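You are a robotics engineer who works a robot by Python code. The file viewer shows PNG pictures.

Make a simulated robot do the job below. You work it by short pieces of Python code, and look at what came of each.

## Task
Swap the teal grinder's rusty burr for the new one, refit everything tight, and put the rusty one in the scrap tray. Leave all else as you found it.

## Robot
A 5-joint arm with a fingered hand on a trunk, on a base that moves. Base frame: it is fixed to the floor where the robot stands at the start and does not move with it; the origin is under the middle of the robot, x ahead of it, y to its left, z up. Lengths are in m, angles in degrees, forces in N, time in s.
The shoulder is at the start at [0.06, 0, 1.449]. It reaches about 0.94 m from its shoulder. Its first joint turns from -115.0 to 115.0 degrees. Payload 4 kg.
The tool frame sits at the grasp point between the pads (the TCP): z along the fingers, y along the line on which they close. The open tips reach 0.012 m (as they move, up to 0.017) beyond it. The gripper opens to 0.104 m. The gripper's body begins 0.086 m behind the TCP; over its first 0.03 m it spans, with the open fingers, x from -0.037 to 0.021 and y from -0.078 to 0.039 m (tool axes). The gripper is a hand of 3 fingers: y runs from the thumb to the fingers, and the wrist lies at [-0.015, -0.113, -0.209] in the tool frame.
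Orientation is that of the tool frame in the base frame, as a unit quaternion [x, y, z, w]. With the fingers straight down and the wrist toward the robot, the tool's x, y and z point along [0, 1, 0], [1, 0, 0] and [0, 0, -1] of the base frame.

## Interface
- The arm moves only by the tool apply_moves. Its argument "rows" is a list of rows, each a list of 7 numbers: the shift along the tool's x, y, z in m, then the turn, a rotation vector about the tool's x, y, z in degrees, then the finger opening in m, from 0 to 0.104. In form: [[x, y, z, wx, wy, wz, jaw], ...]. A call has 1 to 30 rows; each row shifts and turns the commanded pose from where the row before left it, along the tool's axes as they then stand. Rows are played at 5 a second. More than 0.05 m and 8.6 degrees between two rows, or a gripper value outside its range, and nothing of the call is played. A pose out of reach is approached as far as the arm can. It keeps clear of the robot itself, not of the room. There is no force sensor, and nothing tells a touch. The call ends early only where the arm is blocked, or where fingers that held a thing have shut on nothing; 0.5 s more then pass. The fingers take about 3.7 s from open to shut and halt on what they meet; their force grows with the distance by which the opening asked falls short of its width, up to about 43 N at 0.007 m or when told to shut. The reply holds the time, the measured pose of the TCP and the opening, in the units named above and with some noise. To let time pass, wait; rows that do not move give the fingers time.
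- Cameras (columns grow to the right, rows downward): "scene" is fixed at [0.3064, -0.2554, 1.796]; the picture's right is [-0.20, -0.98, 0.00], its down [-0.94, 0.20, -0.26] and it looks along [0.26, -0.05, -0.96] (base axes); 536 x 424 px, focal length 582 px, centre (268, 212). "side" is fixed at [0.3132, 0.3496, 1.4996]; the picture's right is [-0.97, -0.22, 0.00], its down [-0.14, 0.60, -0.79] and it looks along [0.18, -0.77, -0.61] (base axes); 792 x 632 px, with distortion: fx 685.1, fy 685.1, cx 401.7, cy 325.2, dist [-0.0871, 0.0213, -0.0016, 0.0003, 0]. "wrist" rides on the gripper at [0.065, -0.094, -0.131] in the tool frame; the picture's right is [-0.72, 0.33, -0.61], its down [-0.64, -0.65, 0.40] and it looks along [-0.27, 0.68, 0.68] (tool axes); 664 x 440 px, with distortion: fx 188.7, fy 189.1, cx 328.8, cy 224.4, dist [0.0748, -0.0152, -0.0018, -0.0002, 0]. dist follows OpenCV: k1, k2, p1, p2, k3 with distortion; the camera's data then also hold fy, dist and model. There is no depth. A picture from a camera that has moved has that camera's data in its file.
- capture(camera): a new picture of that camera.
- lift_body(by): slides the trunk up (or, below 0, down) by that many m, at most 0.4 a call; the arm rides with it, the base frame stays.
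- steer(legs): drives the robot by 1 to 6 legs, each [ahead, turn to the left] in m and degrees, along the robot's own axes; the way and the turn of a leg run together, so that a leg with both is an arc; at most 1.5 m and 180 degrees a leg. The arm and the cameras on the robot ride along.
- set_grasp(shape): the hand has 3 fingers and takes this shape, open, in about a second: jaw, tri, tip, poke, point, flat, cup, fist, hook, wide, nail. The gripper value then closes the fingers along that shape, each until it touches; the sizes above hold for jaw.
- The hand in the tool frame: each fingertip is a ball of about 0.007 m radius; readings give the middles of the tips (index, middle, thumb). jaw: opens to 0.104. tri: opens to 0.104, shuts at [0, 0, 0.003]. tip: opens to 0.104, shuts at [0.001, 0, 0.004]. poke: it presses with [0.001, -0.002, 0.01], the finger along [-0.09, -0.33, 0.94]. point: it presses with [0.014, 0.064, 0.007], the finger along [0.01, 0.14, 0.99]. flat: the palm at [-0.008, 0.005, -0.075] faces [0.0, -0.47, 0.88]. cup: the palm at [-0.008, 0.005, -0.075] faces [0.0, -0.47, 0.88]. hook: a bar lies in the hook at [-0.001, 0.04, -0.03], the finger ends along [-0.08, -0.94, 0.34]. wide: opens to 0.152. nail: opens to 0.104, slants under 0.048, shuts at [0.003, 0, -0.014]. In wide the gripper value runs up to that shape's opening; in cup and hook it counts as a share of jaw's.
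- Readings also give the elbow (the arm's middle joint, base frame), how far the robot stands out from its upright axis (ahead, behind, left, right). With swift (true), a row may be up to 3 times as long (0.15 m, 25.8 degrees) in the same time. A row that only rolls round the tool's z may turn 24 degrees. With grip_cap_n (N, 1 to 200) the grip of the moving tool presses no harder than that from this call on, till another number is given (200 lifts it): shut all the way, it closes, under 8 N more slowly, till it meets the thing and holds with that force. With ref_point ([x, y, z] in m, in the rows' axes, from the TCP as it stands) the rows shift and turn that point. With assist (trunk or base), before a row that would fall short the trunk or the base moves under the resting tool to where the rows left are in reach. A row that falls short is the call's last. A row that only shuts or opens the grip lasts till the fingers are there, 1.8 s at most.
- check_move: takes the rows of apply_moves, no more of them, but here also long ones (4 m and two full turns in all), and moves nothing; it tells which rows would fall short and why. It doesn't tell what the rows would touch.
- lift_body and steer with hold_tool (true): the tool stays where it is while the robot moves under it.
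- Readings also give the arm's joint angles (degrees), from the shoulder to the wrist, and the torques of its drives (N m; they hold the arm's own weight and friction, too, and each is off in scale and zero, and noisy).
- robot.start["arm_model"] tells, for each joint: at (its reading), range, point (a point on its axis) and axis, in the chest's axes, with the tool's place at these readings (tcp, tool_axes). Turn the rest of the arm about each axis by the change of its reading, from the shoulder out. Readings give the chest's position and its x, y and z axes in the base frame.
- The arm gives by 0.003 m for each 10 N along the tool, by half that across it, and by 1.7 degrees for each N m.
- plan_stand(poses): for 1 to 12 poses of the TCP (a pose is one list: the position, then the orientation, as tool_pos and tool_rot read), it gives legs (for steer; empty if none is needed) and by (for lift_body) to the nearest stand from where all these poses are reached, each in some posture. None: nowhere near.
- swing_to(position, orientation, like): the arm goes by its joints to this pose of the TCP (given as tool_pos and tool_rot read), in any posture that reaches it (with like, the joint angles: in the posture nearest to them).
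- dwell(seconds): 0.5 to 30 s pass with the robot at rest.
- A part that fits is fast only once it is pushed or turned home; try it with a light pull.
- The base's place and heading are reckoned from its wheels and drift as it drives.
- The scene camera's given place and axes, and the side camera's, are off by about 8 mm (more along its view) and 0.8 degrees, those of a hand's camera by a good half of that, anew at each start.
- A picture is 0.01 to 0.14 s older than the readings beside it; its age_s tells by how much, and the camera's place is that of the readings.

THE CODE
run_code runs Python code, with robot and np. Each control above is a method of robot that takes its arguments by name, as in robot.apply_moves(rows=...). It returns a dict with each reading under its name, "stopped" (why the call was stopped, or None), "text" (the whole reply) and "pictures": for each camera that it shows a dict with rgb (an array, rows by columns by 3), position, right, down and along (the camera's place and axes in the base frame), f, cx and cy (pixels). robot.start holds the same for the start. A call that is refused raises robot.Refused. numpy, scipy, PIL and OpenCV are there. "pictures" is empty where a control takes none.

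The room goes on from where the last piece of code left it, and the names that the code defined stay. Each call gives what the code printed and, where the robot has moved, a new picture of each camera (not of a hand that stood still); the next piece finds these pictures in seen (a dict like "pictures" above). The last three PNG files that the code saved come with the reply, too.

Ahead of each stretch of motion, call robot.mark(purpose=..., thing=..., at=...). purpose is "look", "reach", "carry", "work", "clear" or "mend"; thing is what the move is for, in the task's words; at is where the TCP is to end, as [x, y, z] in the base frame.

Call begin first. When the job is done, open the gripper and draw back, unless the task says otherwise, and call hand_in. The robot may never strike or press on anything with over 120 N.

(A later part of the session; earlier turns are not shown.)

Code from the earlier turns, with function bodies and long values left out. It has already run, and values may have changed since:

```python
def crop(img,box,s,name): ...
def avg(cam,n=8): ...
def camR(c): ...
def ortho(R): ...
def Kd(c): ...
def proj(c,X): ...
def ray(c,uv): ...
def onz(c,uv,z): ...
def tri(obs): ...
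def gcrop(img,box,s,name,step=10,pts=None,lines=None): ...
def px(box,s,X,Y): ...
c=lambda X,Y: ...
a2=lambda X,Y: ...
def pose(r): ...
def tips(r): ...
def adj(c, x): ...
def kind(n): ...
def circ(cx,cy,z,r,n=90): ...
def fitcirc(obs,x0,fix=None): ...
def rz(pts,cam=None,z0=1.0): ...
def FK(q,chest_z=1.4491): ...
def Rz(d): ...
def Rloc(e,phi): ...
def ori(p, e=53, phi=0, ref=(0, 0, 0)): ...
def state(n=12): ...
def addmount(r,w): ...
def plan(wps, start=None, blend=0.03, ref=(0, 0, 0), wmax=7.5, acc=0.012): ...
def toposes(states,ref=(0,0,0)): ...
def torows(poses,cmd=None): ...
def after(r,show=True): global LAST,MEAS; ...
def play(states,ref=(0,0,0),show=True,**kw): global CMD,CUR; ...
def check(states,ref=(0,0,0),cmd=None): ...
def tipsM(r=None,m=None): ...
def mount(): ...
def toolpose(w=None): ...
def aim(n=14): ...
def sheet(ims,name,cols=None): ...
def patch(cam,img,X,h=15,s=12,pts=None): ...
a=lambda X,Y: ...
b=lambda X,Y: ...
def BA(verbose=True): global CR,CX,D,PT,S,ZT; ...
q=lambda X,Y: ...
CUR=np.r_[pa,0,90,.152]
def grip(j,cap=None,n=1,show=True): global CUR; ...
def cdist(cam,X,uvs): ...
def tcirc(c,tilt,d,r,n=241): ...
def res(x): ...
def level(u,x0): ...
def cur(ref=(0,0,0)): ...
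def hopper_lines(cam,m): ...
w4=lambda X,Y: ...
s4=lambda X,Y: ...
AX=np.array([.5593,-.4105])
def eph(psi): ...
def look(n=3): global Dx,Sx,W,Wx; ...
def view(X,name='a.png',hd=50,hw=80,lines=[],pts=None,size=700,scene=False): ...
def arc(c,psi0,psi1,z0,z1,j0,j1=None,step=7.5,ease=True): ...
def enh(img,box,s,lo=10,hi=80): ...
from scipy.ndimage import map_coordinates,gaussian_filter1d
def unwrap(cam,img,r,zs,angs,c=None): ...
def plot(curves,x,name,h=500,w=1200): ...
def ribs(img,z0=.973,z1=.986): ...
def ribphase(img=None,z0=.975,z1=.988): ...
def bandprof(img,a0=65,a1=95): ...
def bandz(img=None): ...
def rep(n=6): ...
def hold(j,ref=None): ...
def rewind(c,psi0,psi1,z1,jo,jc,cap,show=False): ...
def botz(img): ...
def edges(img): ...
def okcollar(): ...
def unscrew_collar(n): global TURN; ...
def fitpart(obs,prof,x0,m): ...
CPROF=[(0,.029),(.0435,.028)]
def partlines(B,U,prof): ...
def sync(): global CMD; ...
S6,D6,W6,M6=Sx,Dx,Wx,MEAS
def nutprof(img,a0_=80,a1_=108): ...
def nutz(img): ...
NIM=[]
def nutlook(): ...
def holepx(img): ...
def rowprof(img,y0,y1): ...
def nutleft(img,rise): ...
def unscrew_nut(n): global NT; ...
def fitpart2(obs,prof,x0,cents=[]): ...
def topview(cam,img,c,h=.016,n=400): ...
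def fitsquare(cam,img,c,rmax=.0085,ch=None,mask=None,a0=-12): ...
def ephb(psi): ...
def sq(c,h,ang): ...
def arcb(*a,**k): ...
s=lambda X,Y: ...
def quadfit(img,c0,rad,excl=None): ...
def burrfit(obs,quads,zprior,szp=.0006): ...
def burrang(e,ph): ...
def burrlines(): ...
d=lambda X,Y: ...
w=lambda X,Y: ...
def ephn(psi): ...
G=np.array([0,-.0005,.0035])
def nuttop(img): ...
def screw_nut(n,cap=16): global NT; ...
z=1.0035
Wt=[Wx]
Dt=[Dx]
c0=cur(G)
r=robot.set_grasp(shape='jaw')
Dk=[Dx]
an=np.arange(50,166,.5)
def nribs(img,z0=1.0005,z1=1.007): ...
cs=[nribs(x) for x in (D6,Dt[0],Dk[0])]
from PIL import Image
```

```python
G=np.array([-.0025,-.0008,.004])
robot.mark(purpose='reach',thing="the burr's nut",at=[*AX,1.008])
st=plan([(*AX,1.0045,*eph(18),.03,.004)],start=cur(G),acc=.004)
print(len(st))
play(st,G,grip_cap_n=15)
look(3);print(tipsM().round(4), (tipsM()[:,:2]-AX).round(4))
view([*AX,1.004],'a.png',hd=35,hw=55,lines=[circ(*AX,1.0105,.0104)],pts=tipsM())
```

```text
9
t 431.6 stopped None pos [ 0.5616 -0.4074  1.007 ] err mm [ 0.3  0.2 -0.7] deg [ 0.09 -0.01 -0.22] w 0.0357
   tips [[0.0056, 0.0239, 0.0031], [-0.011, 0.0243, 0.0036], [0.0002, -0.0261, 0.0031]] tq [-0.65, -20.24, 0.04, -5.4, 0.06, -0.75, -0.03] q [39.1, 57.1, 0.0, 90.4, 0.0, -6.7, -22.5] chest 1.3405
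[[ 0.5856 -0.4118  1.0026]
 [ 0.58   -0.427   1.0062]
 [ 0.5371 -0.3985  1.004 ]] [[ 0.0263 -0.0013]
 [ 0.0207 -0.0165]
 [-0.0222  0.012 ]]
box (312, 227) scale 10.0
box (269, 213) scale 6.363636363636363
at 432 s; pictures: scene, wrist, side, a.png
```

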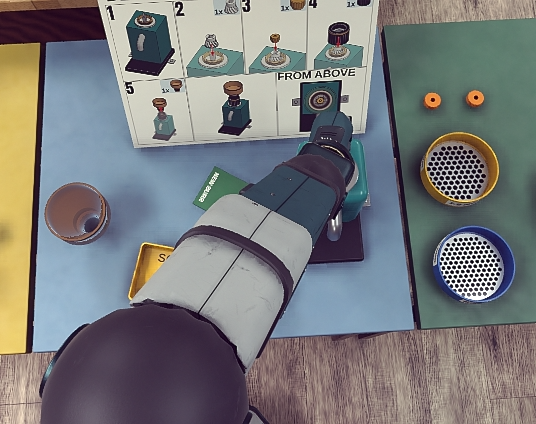

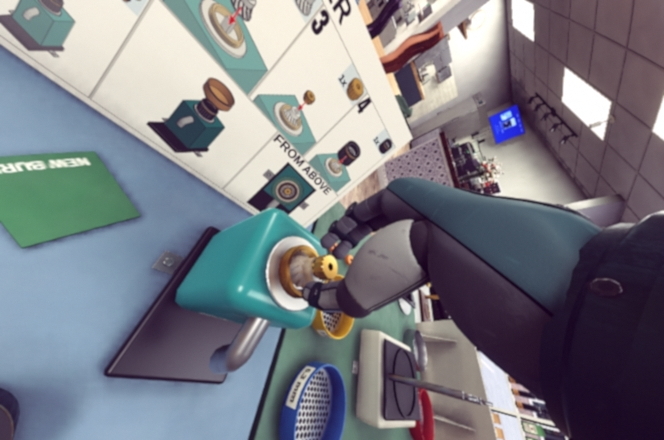

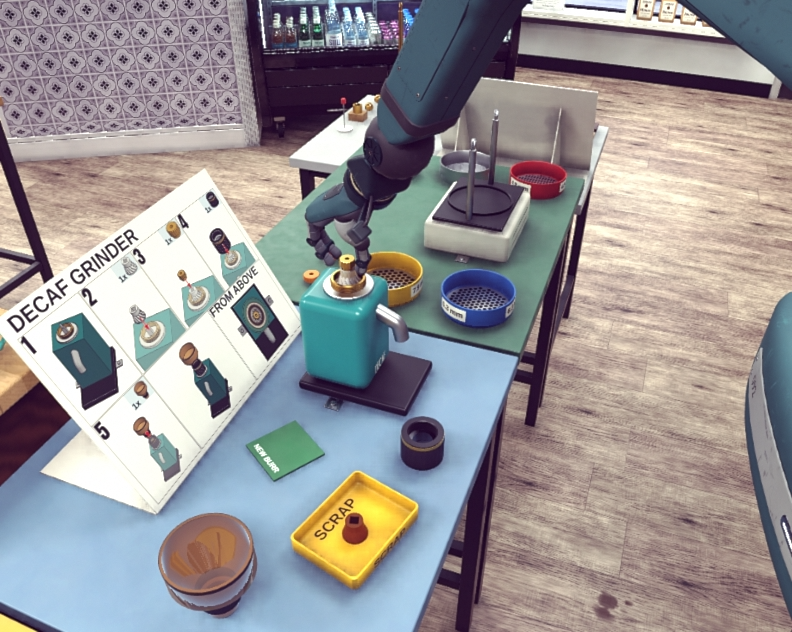

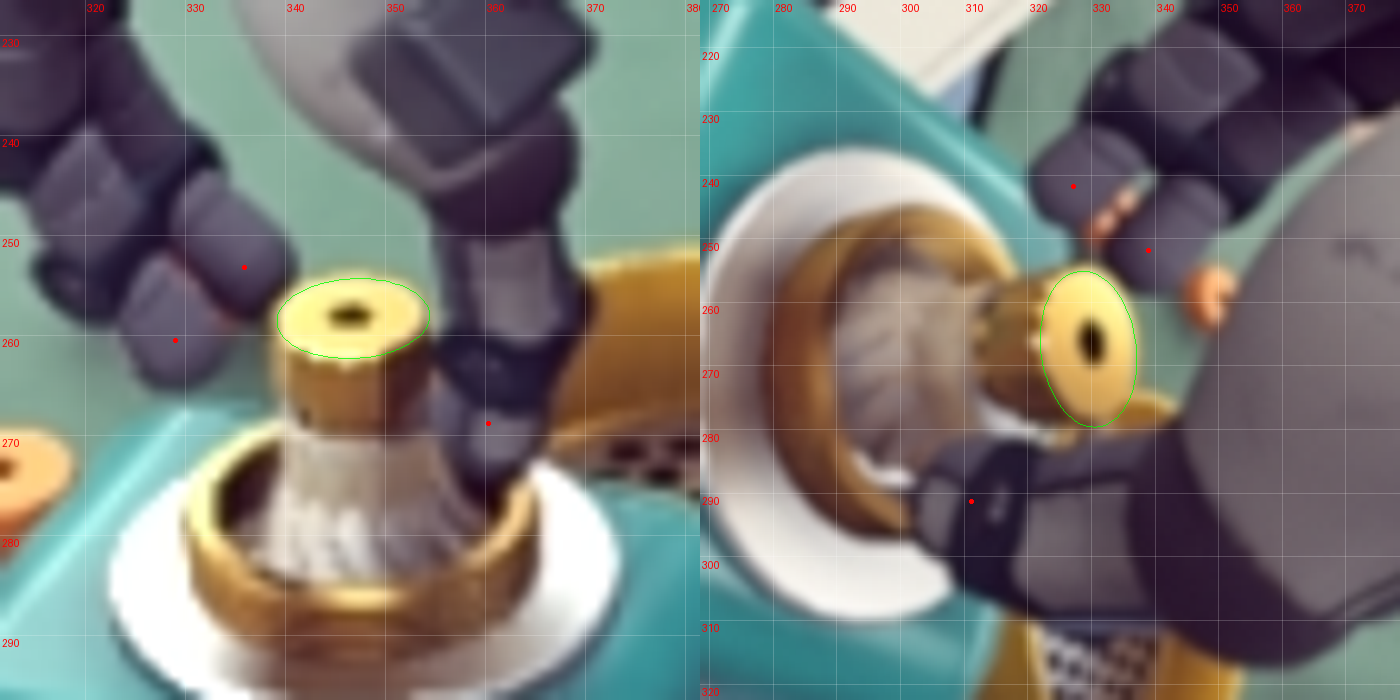

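```python
Dn0=avg('side',8)
grip(.008,28,2)
Dn1=avg('side',8);Wn1=avg('wrist',6)
robot.mark(purpose='work',thing="the burr's nut",at=[*AX,1.008])
play(arc(AX,18,4,1.0045,1.0045,.008,step=5),G)
Dn2=avg('side',8);Wn2=avg('wrist',6)
print(holepx(Dn0),holepx(Dn1),holepx(Dn2))
look(3);print(tipsM().round(4), (tipsM()[:,:2]-AX).round(4))
sheet([gcrop(i['rgb'],(326,242,368,284),11,None,step=0) for i in (Dn0,Dn1,Dn2)]+[gcrop(i['rgb'],(295,238,355,298),7.7,None,step=0) for i in (Wn1,Wn2)],'a.png',3)
plot([nribs(i) for i in (Dn0,Dn1,Dn2)],an,'b.png')
```

```text
t 432.8 stopped None pos [ 0.5612 -0.4051  1.007 ] err mm [-0.1  2.5 -0.7] deg [ 0.32 -0.02 -0.07] w 0.0163
   tips [[0.0046, 0.009, 0.002], [-0.0125, 0.0147, 0.0025], [0.0036, -0.0098, 0.0011]] tq [2.81, -21.58, 0.17, -8.46, 0.05, -1.6, -0.26] q [39.0, 57.0, 0.0, 90.7, 0.0, -6.7, -22.4] chest 1.3417
t 434.2 stopped None pos [ 0.5629 -0.4033  1.0063] err mm [ 1.3  5.5 -2. ] deg [0.12 0.19 0.36] w 0.015
   tips [[0.0077, 0.0085, 0.0012], [-0.0124, 0.015, 0.0028], [0.0009, -0.0109, 0.0009]] tq [7.24, -20.92, 0.14, -7.69, 0.05, -1.26, -0.35] q [40.0, 57.3, 0.0, 89.2, 0.0, -3.4, -5.1] chest 1.3416
[346.61588137 258.13346089] [347.8363163  257.35030914] [345.93936382 257.23409543]
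[[ 0.5742 -0.4021  1.0047]
 [ 0.5677 -0.4222  1.0041]
 [ 0.5545 -0.3962  1.0054]] [[ 0.0149  0.0084]
 [ 0.0084 -0.0117]
 [-0.0048  0.0143]]
at 434 s; pictures: scene, wrist, side, a.png, b.png
```

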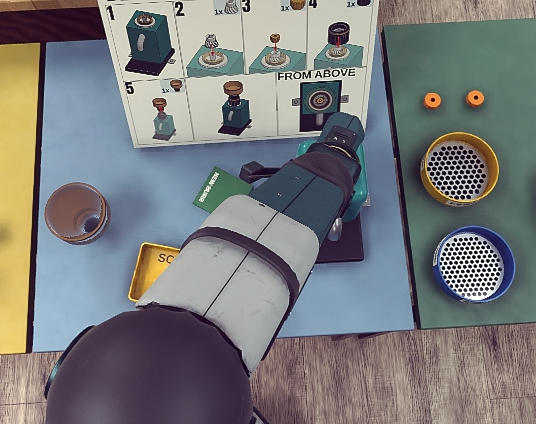

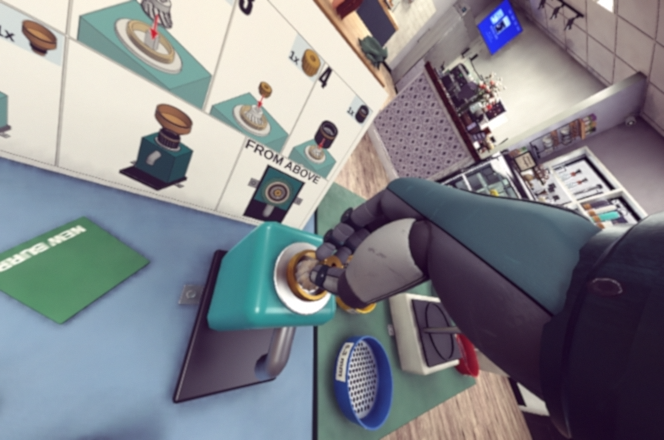

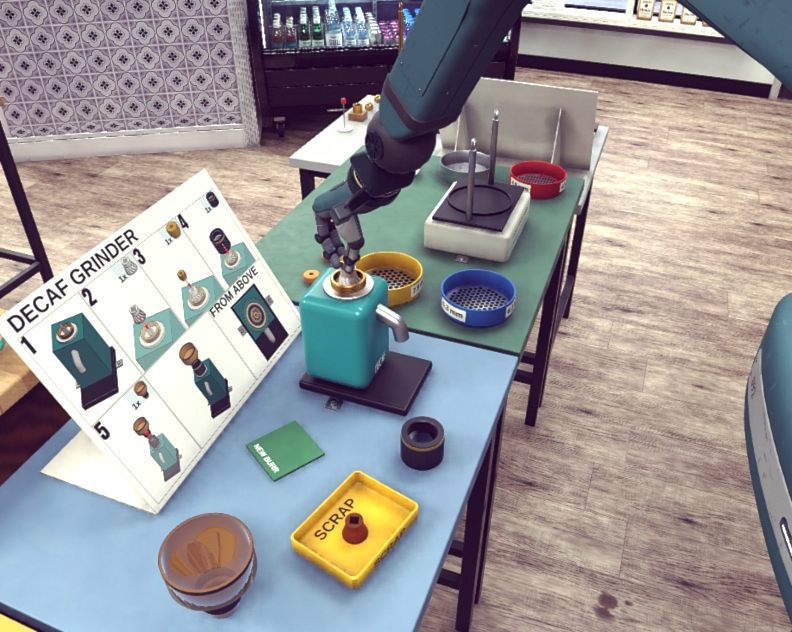

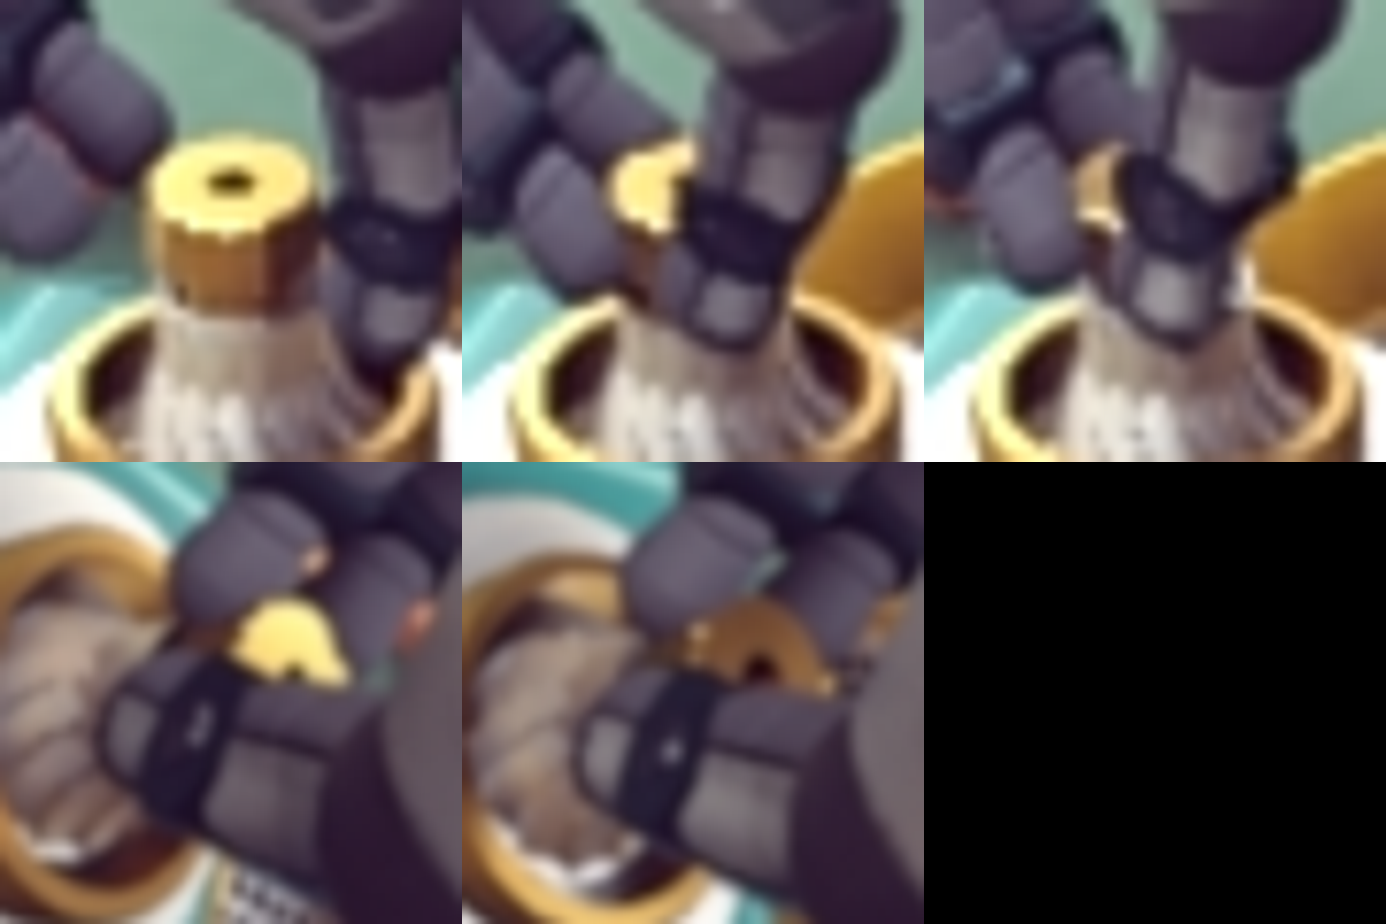

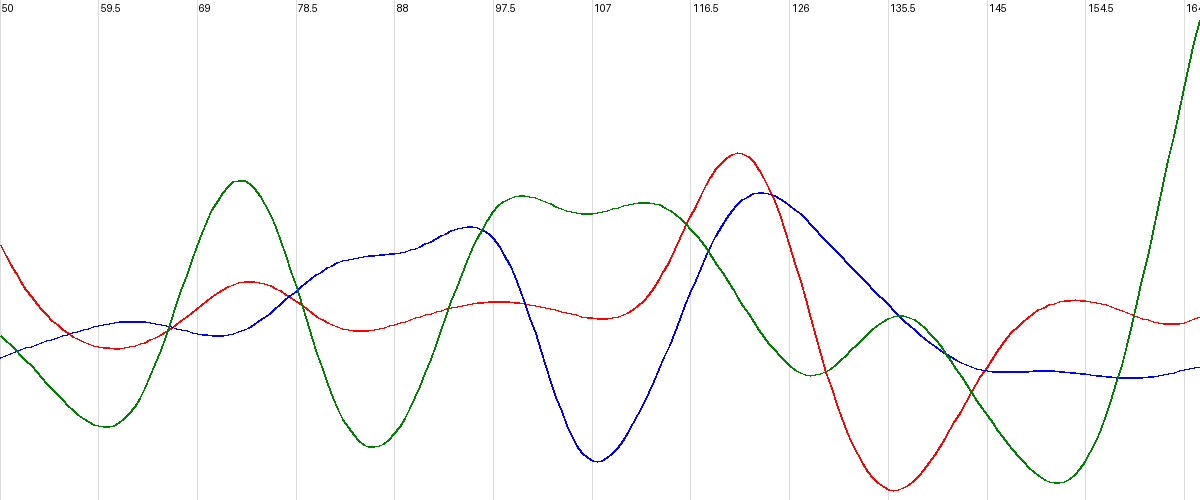

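```python
robot.mark(purpose='mend',thing="the burr's nut",at=[*AX,1.008])
grip(.034,28,2)
Dn3=avg('side',10);Wn3=avg('wrist',8)
print(holepx(Dn0),holepx(Dn3))
look(3);print(tipsM().round(4), (tipsM()[:,:2]-AX).round(4))
sheet([gcrop(i['rgb'],(331,247,363,279),14,None,step=0) for i in (D6,Dn0,Dn3)]+[gcrop(i['rgb'],(295,238,355,298),7.4,None,step=0) for i in (Wn1,Wn2,Wn3)],'a.png',3)
plot([nribs(i) for i in (D6,Dn0,Dn3)],an,'b.png')
```

```text
t 435.7 stopped None pos [ 0.5618 -0.4085  1.0089] err mm [0.3 0.3 0.6] deg [0.06 0.21 0.15] w 0.0353
   tips [[0.0067, 0.0239, 0.0045], [-0.0109, 0.0241, 0.004], [0.0001, -0.0243, 0.0022]] tq [-0.11, -19.98, 0.18, -5.42, 0.06, -0.74, -0.08] q [40.2, 57.2, 0.0, 89.0, 0.0, -3.2, -5.1] chest 1.3403
[346.61588137 258.13346089] [346.53558052 258.14731586]
[[ 0.5849 -0.4174  1.004 ]
 [ 0.5747 -0.4317  1.0054]
 [ 0.5422 -0.3942  1.0068]] [[ 0.0256 -0.0069]
 [ 0.0154 -0.0212]
 [-0.0171  0.0163]]
at 436 s; pictures: scene, wrist, side, a.png, b.png
```

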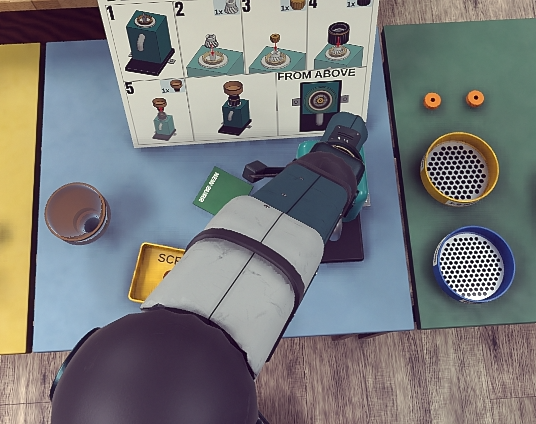

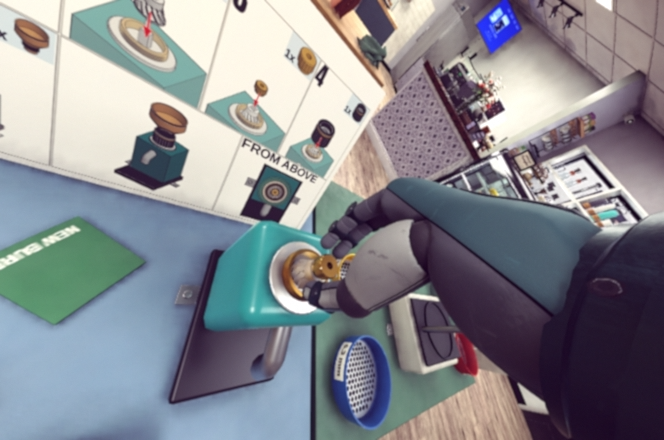

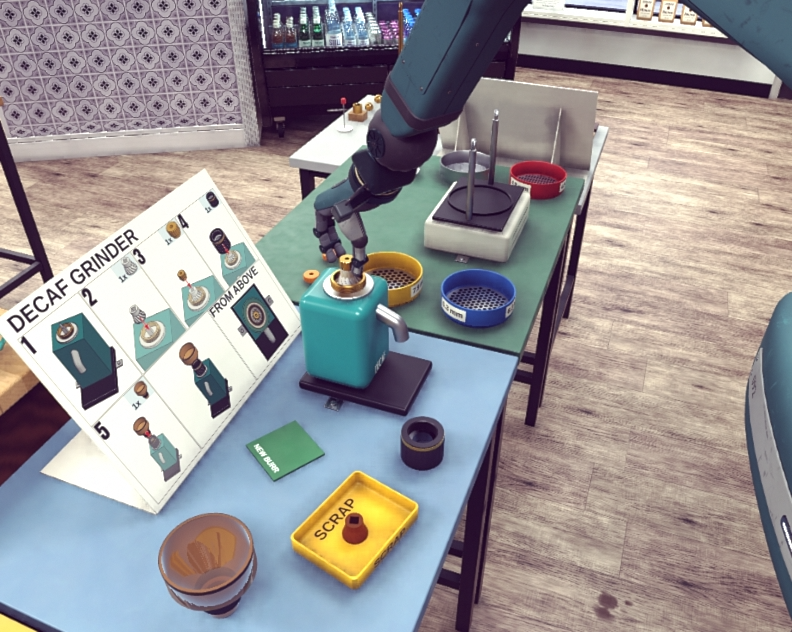

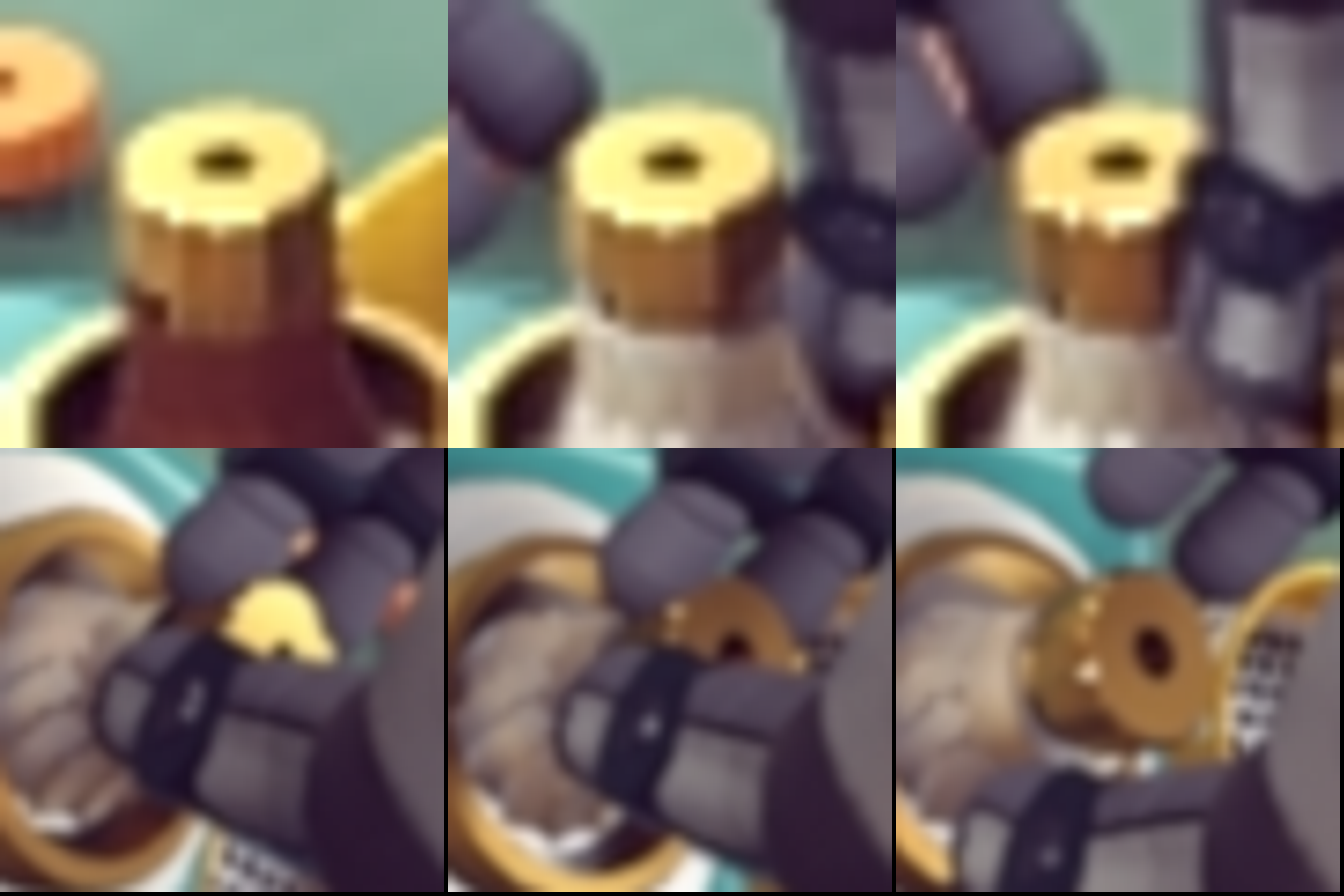

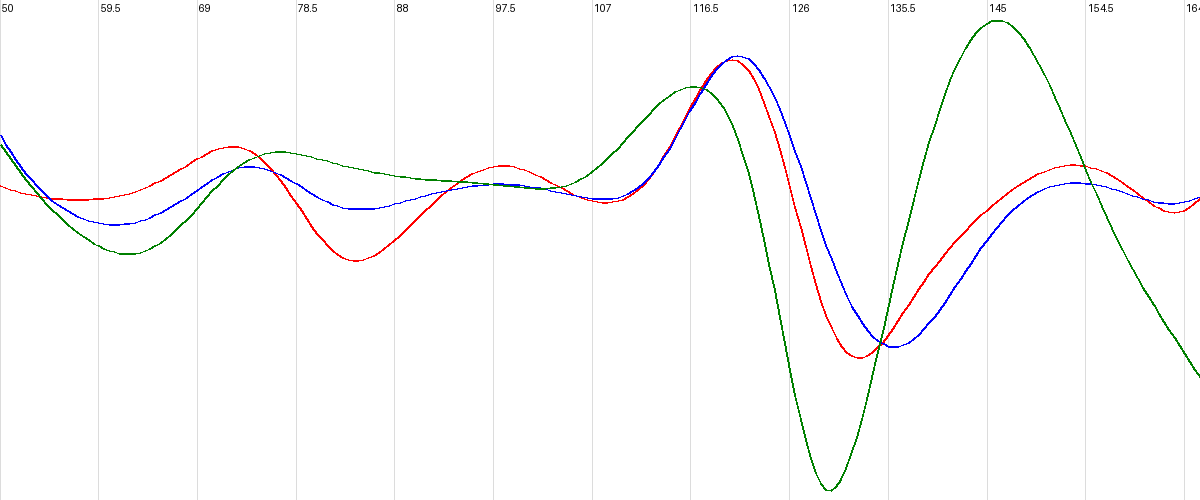

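```python
G=np.array([.0008,-.0003,.004])
robot.mark(purpose='work',thing="the burr's nut",at=[*AX,1.008])
s0=cur(G);s1=np.array([*AX,1.004,*eph(4),.026])
st=np.array([(s0+s1)/2,s1,np.r_[s1[:5],.008],np.r_[s1[:5],.008]])
play(st,G,grip_cap_n=22)
look(5);print(tipsM().round(4), (tipsM()[:,:2]-AX).round(4))
view([*AX,1.004],'a.png',hd=25,hw=35,lines=[circ(*AX,1.0105,.0104)],pts=tipsM())
```

```text
t 437.3 stopped None pos [ 0.5587 -0.4075  1.0076] err mm [-0.5  3.7 -0.4] deg [0.07 0.22 0.35] w 0.0192
   tips [[0.0049, 0.0152, 0.0029], [-0.0109, 0.0138, 0.0011], [0.0011, -0.0127, 0.0023]] tq [1.08, -20.14, 0.12, -7.18, 0.04, -1.1, -0.15] q [40.4, 57.2, 0.0, 89.3, 0.0, -3.3, -5.3] chest 1.3403
[[ 0.5738 -0.4126  1.0044]
 [ 0.5634 -0.4245  1.0071]
 [ 0.549  -0.3992  1.0053]] [[ 0.0145 -0.0021]
 [ 0.0041 -0.014 ]
 [-0.0103  0.0113]]
box (322, 237) scale 14.0
box (290, 229) scale 10.0
at 437 s; pictures: scene, wrist, side, a.png
```

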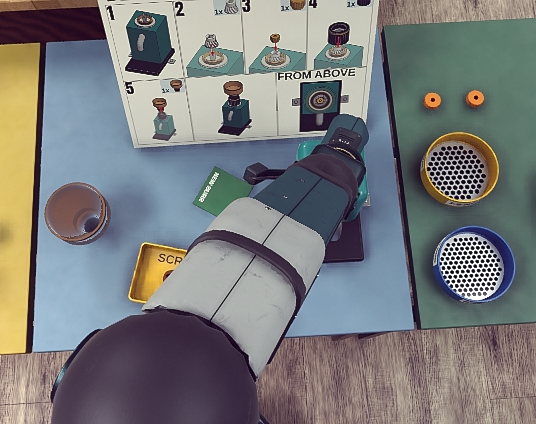

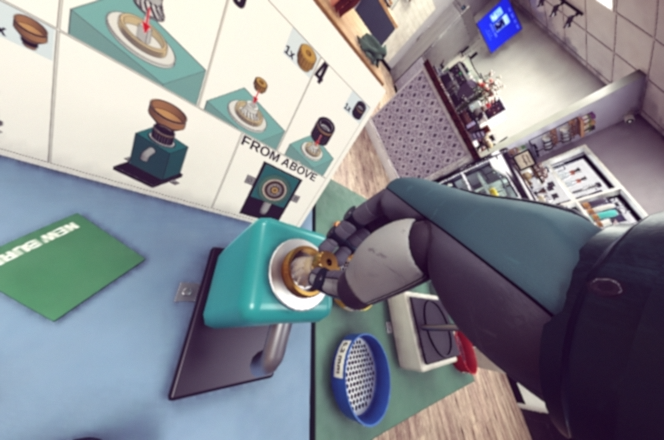

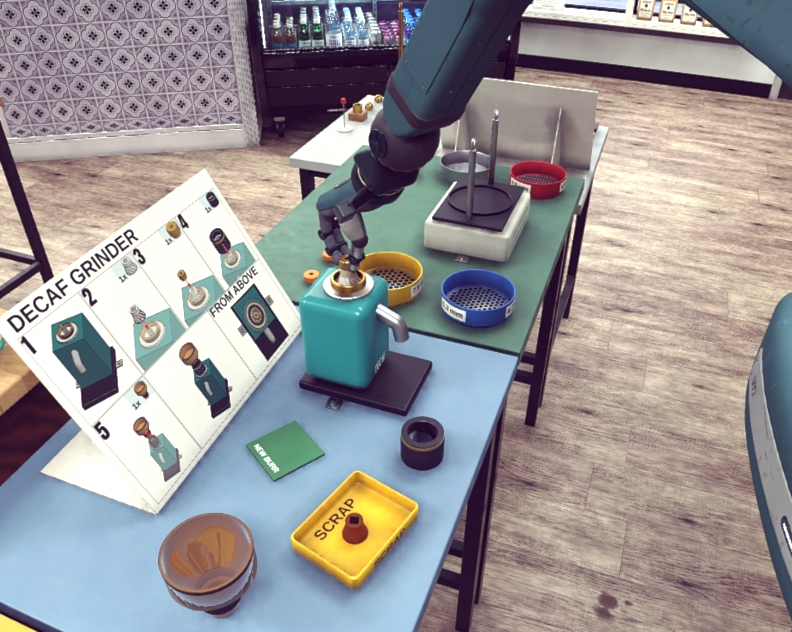

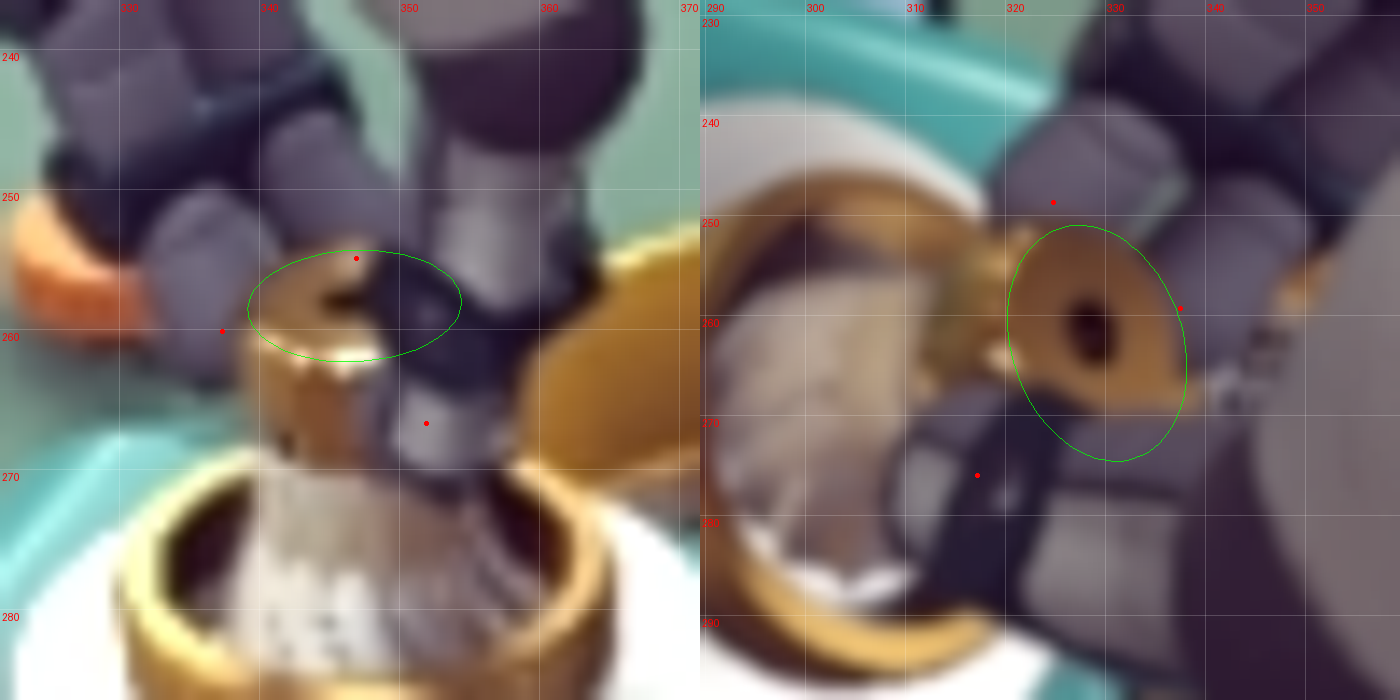

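```python
Dn4=avg('side',10);Wn4=avg('wrist',8)
play(arc(AX,4,-10,1.004,1.004,.008,step=5),G)
Dn5=avg('side',10);Wn5=avg('wrist',8)
look(3);print(tipsM().round(4), (tipsM()[:,:2]-AX).round(4))
sheet([gcrop(i['rgb'],(331,247,363,279),14,None,step=0) for i in (D6,Dn4,Dn5)]+[gcrop(i['rgb'],(295,238,355,298),7.4,None,step=0) for i in (Wn3,Wn4,Wn5)],'a.png',3)
plot([nribs(i) for i in (D6,Dn4,Dn5)],an,'b.png')
```

```text
t 438.8 stopped None pos [ 0.5594 -0.4086  1.0078] err mm [ 0.9  3.  -0. ] deg [-0.08 -0.03  0.23] w 0.0173
   tips [[0.0071, 0.014, 0.0024], [-0.0109, 0.0138, 0.0011], [-0.0016, -0.0134, 0.0025]] tq [2.48, -21.28, 0.21, -7.5, 0.05, -1.42, -0.1] q [41.4, 57.0, 0.0, 90.9, 0.0, -5.6, 12.6] chest 1.3403
[[ 0.5739 -0.4149  1.0064]
 [ 0.5597 -0.426   1.0053]
 [ 0.55   -0.3989  1.0051]] [[ 0.0146 -0.0044]
 [ 0.0004 -0.0155]
 [-0.0093  0.0116]]
at 439 s; pictures: scene, wrist, side, a.png, b.png
```

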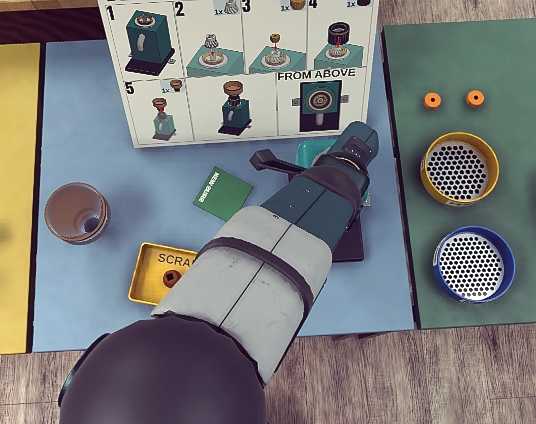

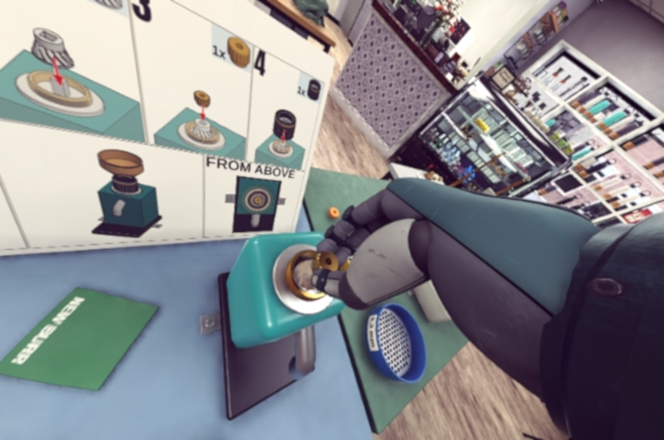

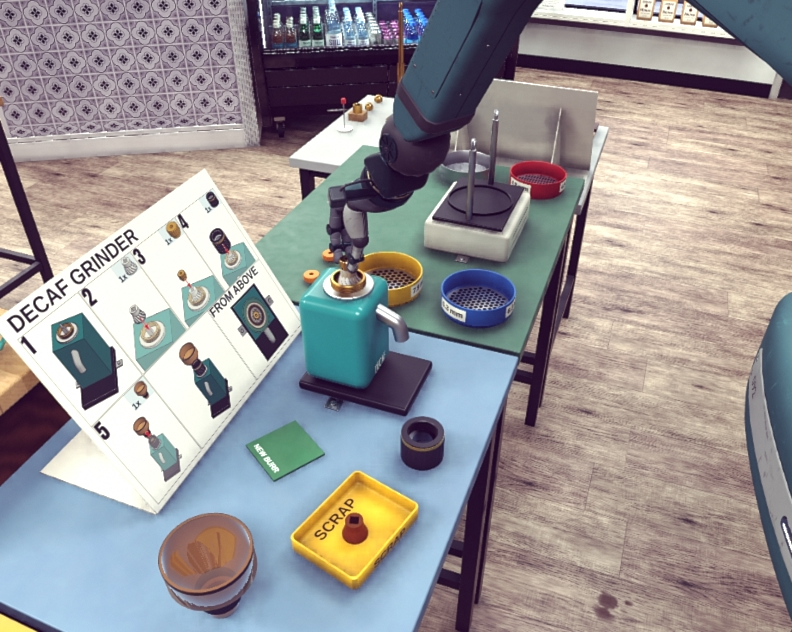

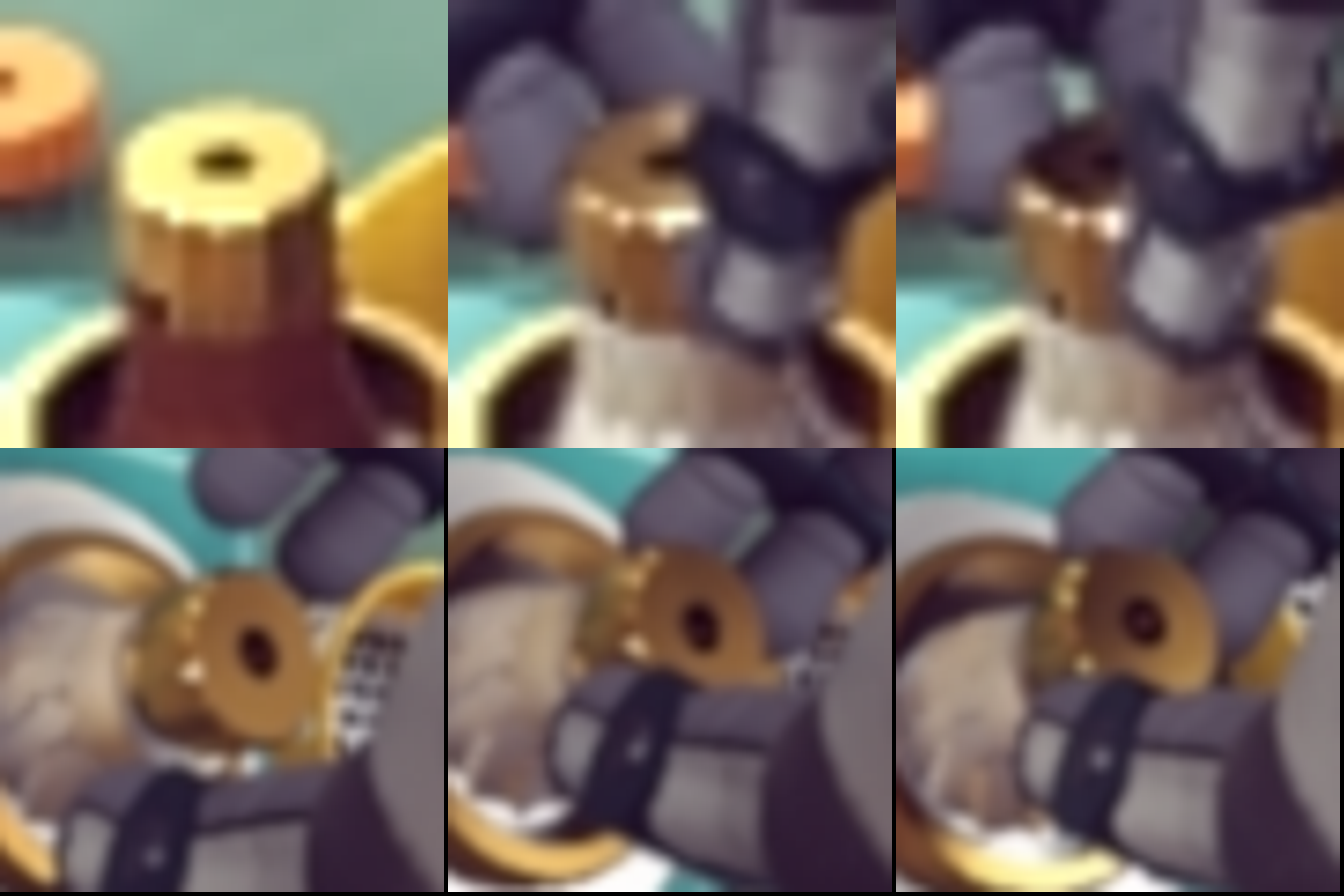

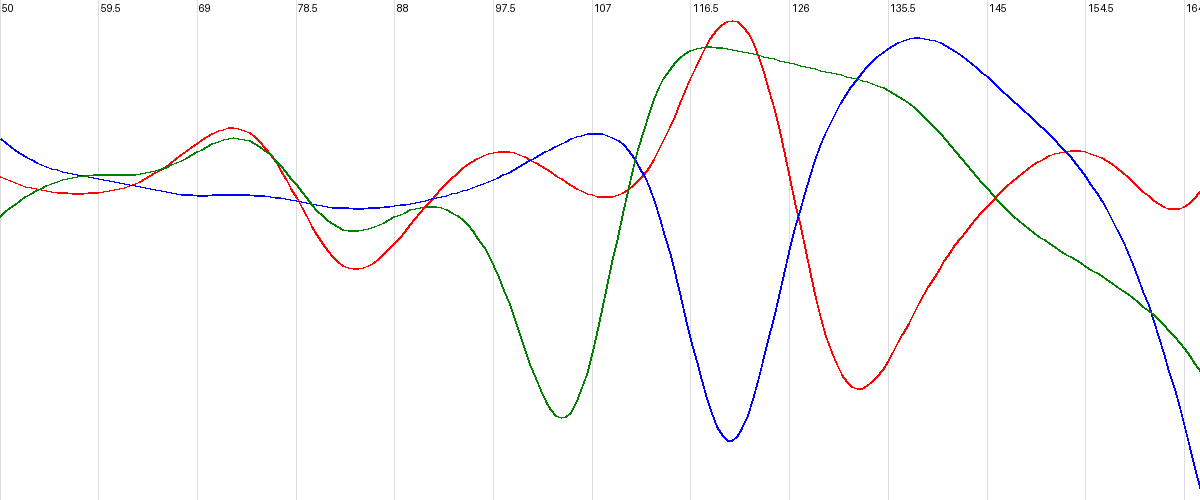

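```python
play(arc(AX,-10,-23,1.004,1.004,.008,step=5),G,grip_cap_n=30)
Dn6=avg('side',10);Wn6=avg('wrist',8)
print(tipsM().round(4), (tipsM()[:,:2]-AX).round(4))
s=cur(G);s1=s.copy();s1[2]+=.001;s2=s.copy();s2[2]+=.002
play(np.array([s1,s2]),G)
Dn7=avg('side',10);Wn7=avg('wrist',8)
sheet([gcrop(i['rgb'],(331,247,363,279),14,None,step=0) for i in (Dn5,Dn6,Dn7)]+[gcrop(i['rgb'],(295,238,355,298),7.4,None,step=0) for i in (Wn5,Wn6,Wn7)],'a.png',3)
# the collar on the table
look(6)
CP=np.array([.425,-.275])
view([*CP,.825],'b.png',hd=40,hw=40,lines=[circ(*CP,.8438,.029),circ(*CP,.8003,.028)],scene=True,size=600)
```

```text
t 440.3 stopped None pos [ 0.56   -0.4081  1.0086] err mm [2.5 3.5 1.1] deg [-0.09 -0.05  0.42] w 0.0161
   tips [[0.0054, 0.015, 0.0025], [-0.0113, 0.0135, 0.0015], [0.0002, -0.0132, 0.0016]] tq [4.19, -19.13, 0.05, -6.14, 0.04, -1.05, 0.0] q [42.1, 57.0, 0.0, 94.2, 0.0, -12.1, 29.2] chest 1.3404
[[ 0.5718 -0.4191  1.008 ]
 [ 0.5565 -0.4246  1.0036]
 [ 0.5551 -0.3958  1.0071]] [[ 0.0125 -0.0086]
 [-0.0028 -0.0141]
 [-0.0042  0.0147]]
t 440.8 stopped None pos [ 0.5599 -0.4081  1.0088] err mm [ 2.3  3.5 -0.7] deg [-0.1  -0.01  0.43] w 0.0156
   tips [[0.0054, 0.015, 0.0025], [-0.0113, 0.013, 0.0024], [0.0006, -0.0131, 0.0019]] tq [4.9, -21.36, 0.12, -5.81, 0.05, -0.96, -0.03] q [42.1, 56.8, 0.0, 94.4, 0.0, -12.1, 29.1] chest 1.3409
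box (382, 400) scale 7.5
box (212, 514) scale 7.5
box (224, 250) scale 7.5
at 441 s; pictures: scene, wrist, side, a.png, b.png
```

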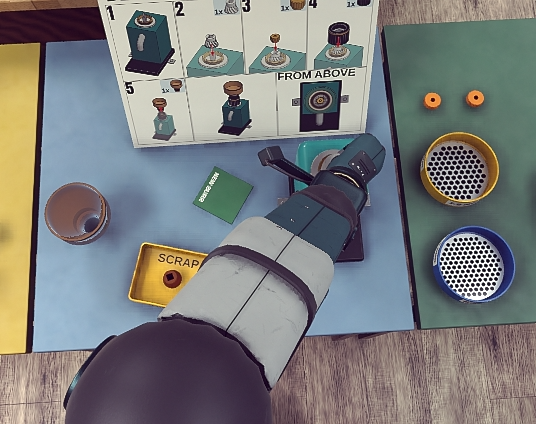

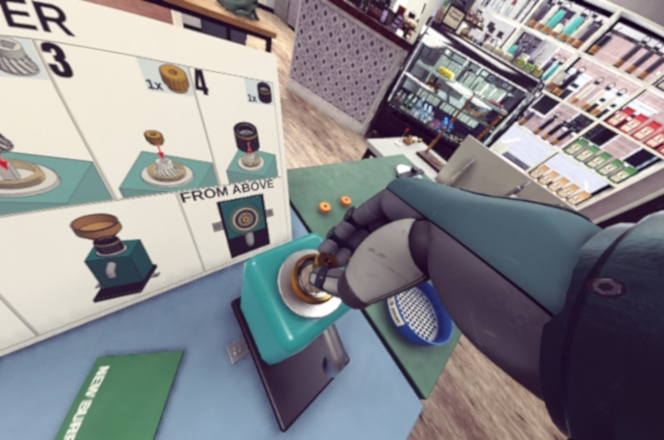

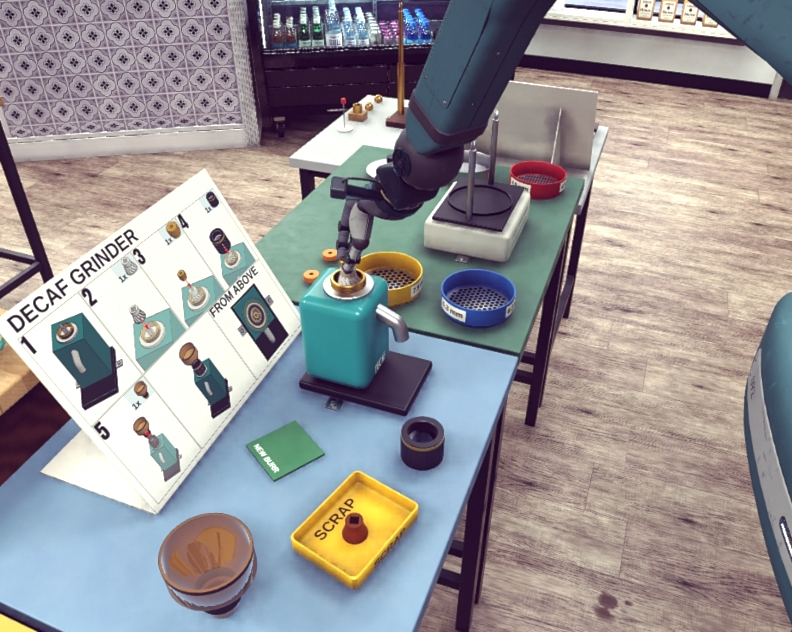

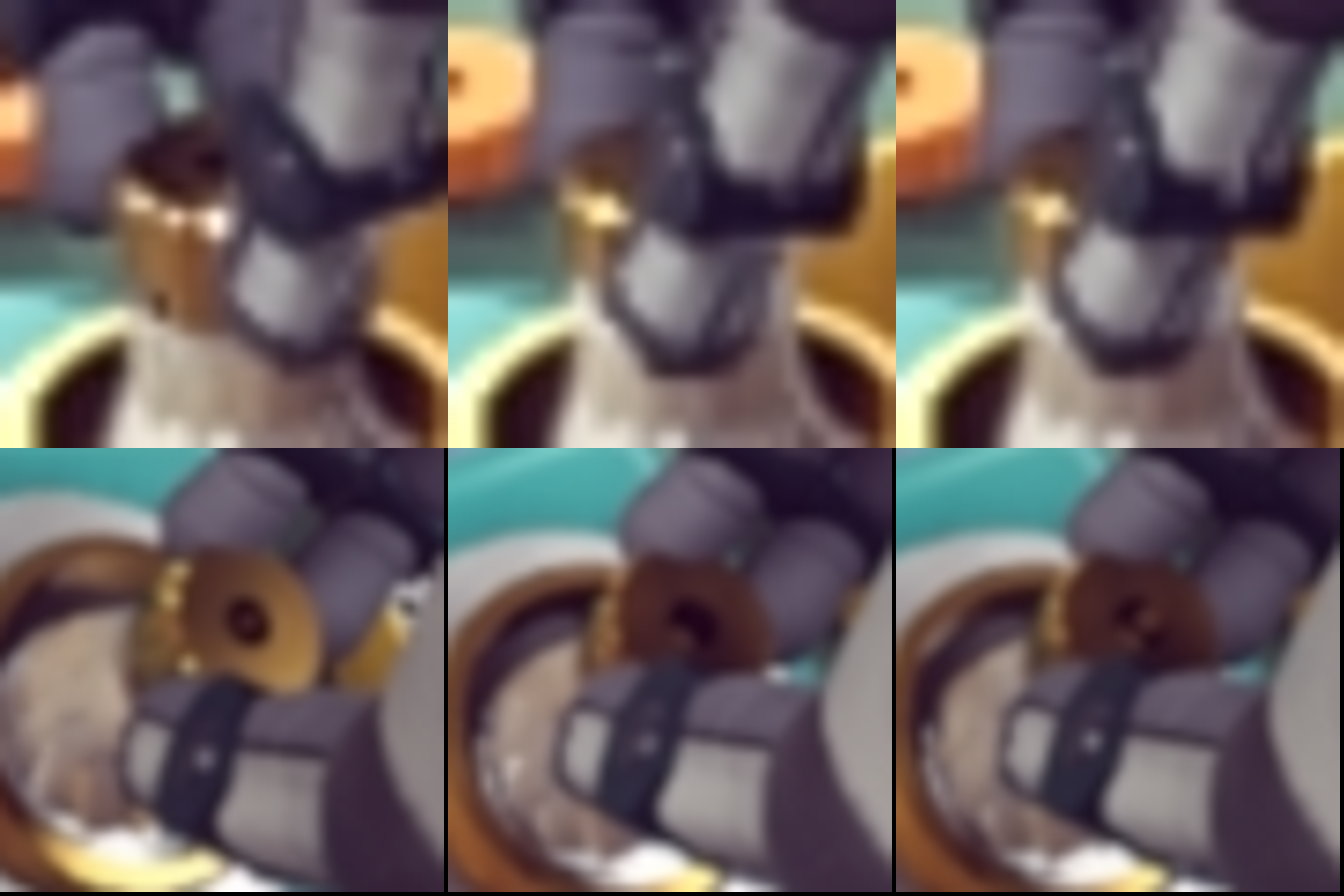

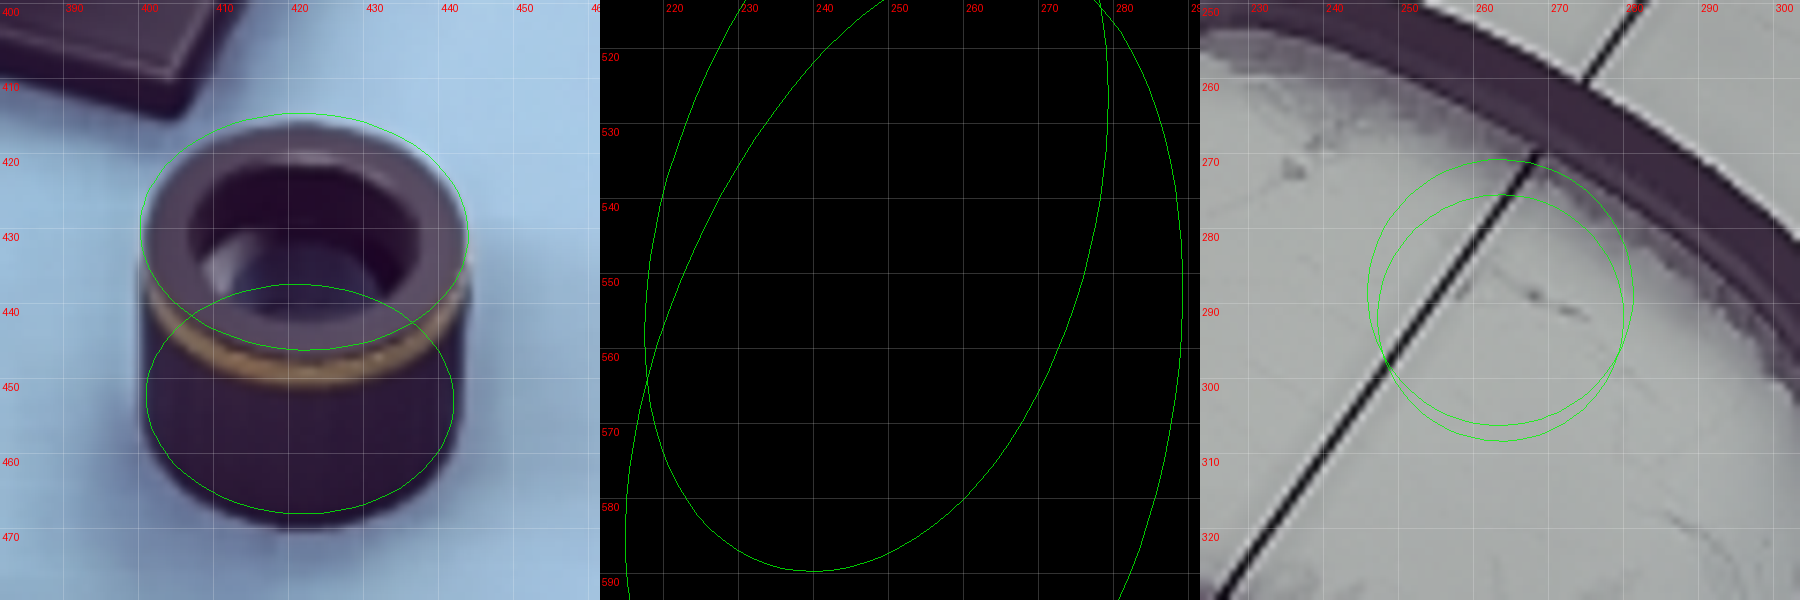

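```python
robot.mark(purpose='clear',thing="the burr's nut",at=[*AX,1.036])
s=hold(.04)
st=plan([(*AX,1.032,*eph(5),.07,.006)],start=s,acc=.006)
play(np.vstack([s,st]),G)
Dn8=avg('side',12);Wn8=avg('wrist',8)
print(holepx(D6),holepx(Dn0),holepx(Dn8))
sheet([gcrop(i['rgb'],(331,247,363,279),14,None,step=0) for i in (D6,Dn0,Dn8)],'a.png',3)
plot([nribs(i) for i in (D6,Dn0,Dn8)],an,'b.png')
```

```text
t 443.5 stopped None pos [ 0.5592 -0.4104  1.0362] err mm [-0.   0.7  0.1] deg [0.03 0.01 0.04] w 0.0675
   tips [[0.0057, 0.0416, 0.0039], [-0.0106, 0.0421, 0.0032], [0.0, -0.0429, 0.0034]] tq [-0.73, -19.19, 0.14, -6.22, 0.09, -0.64, -0.01] q [40.5, 53.5, 0.0, 90.6, 0.0, -1.3, -6.2] chest 1.3403
[346.61938534 258.13002364] [346.61588137 258.13346089] [346.20058708 258.11350294]
at 444 s; pictures: scene, wrist, side, a.png, b.png
```

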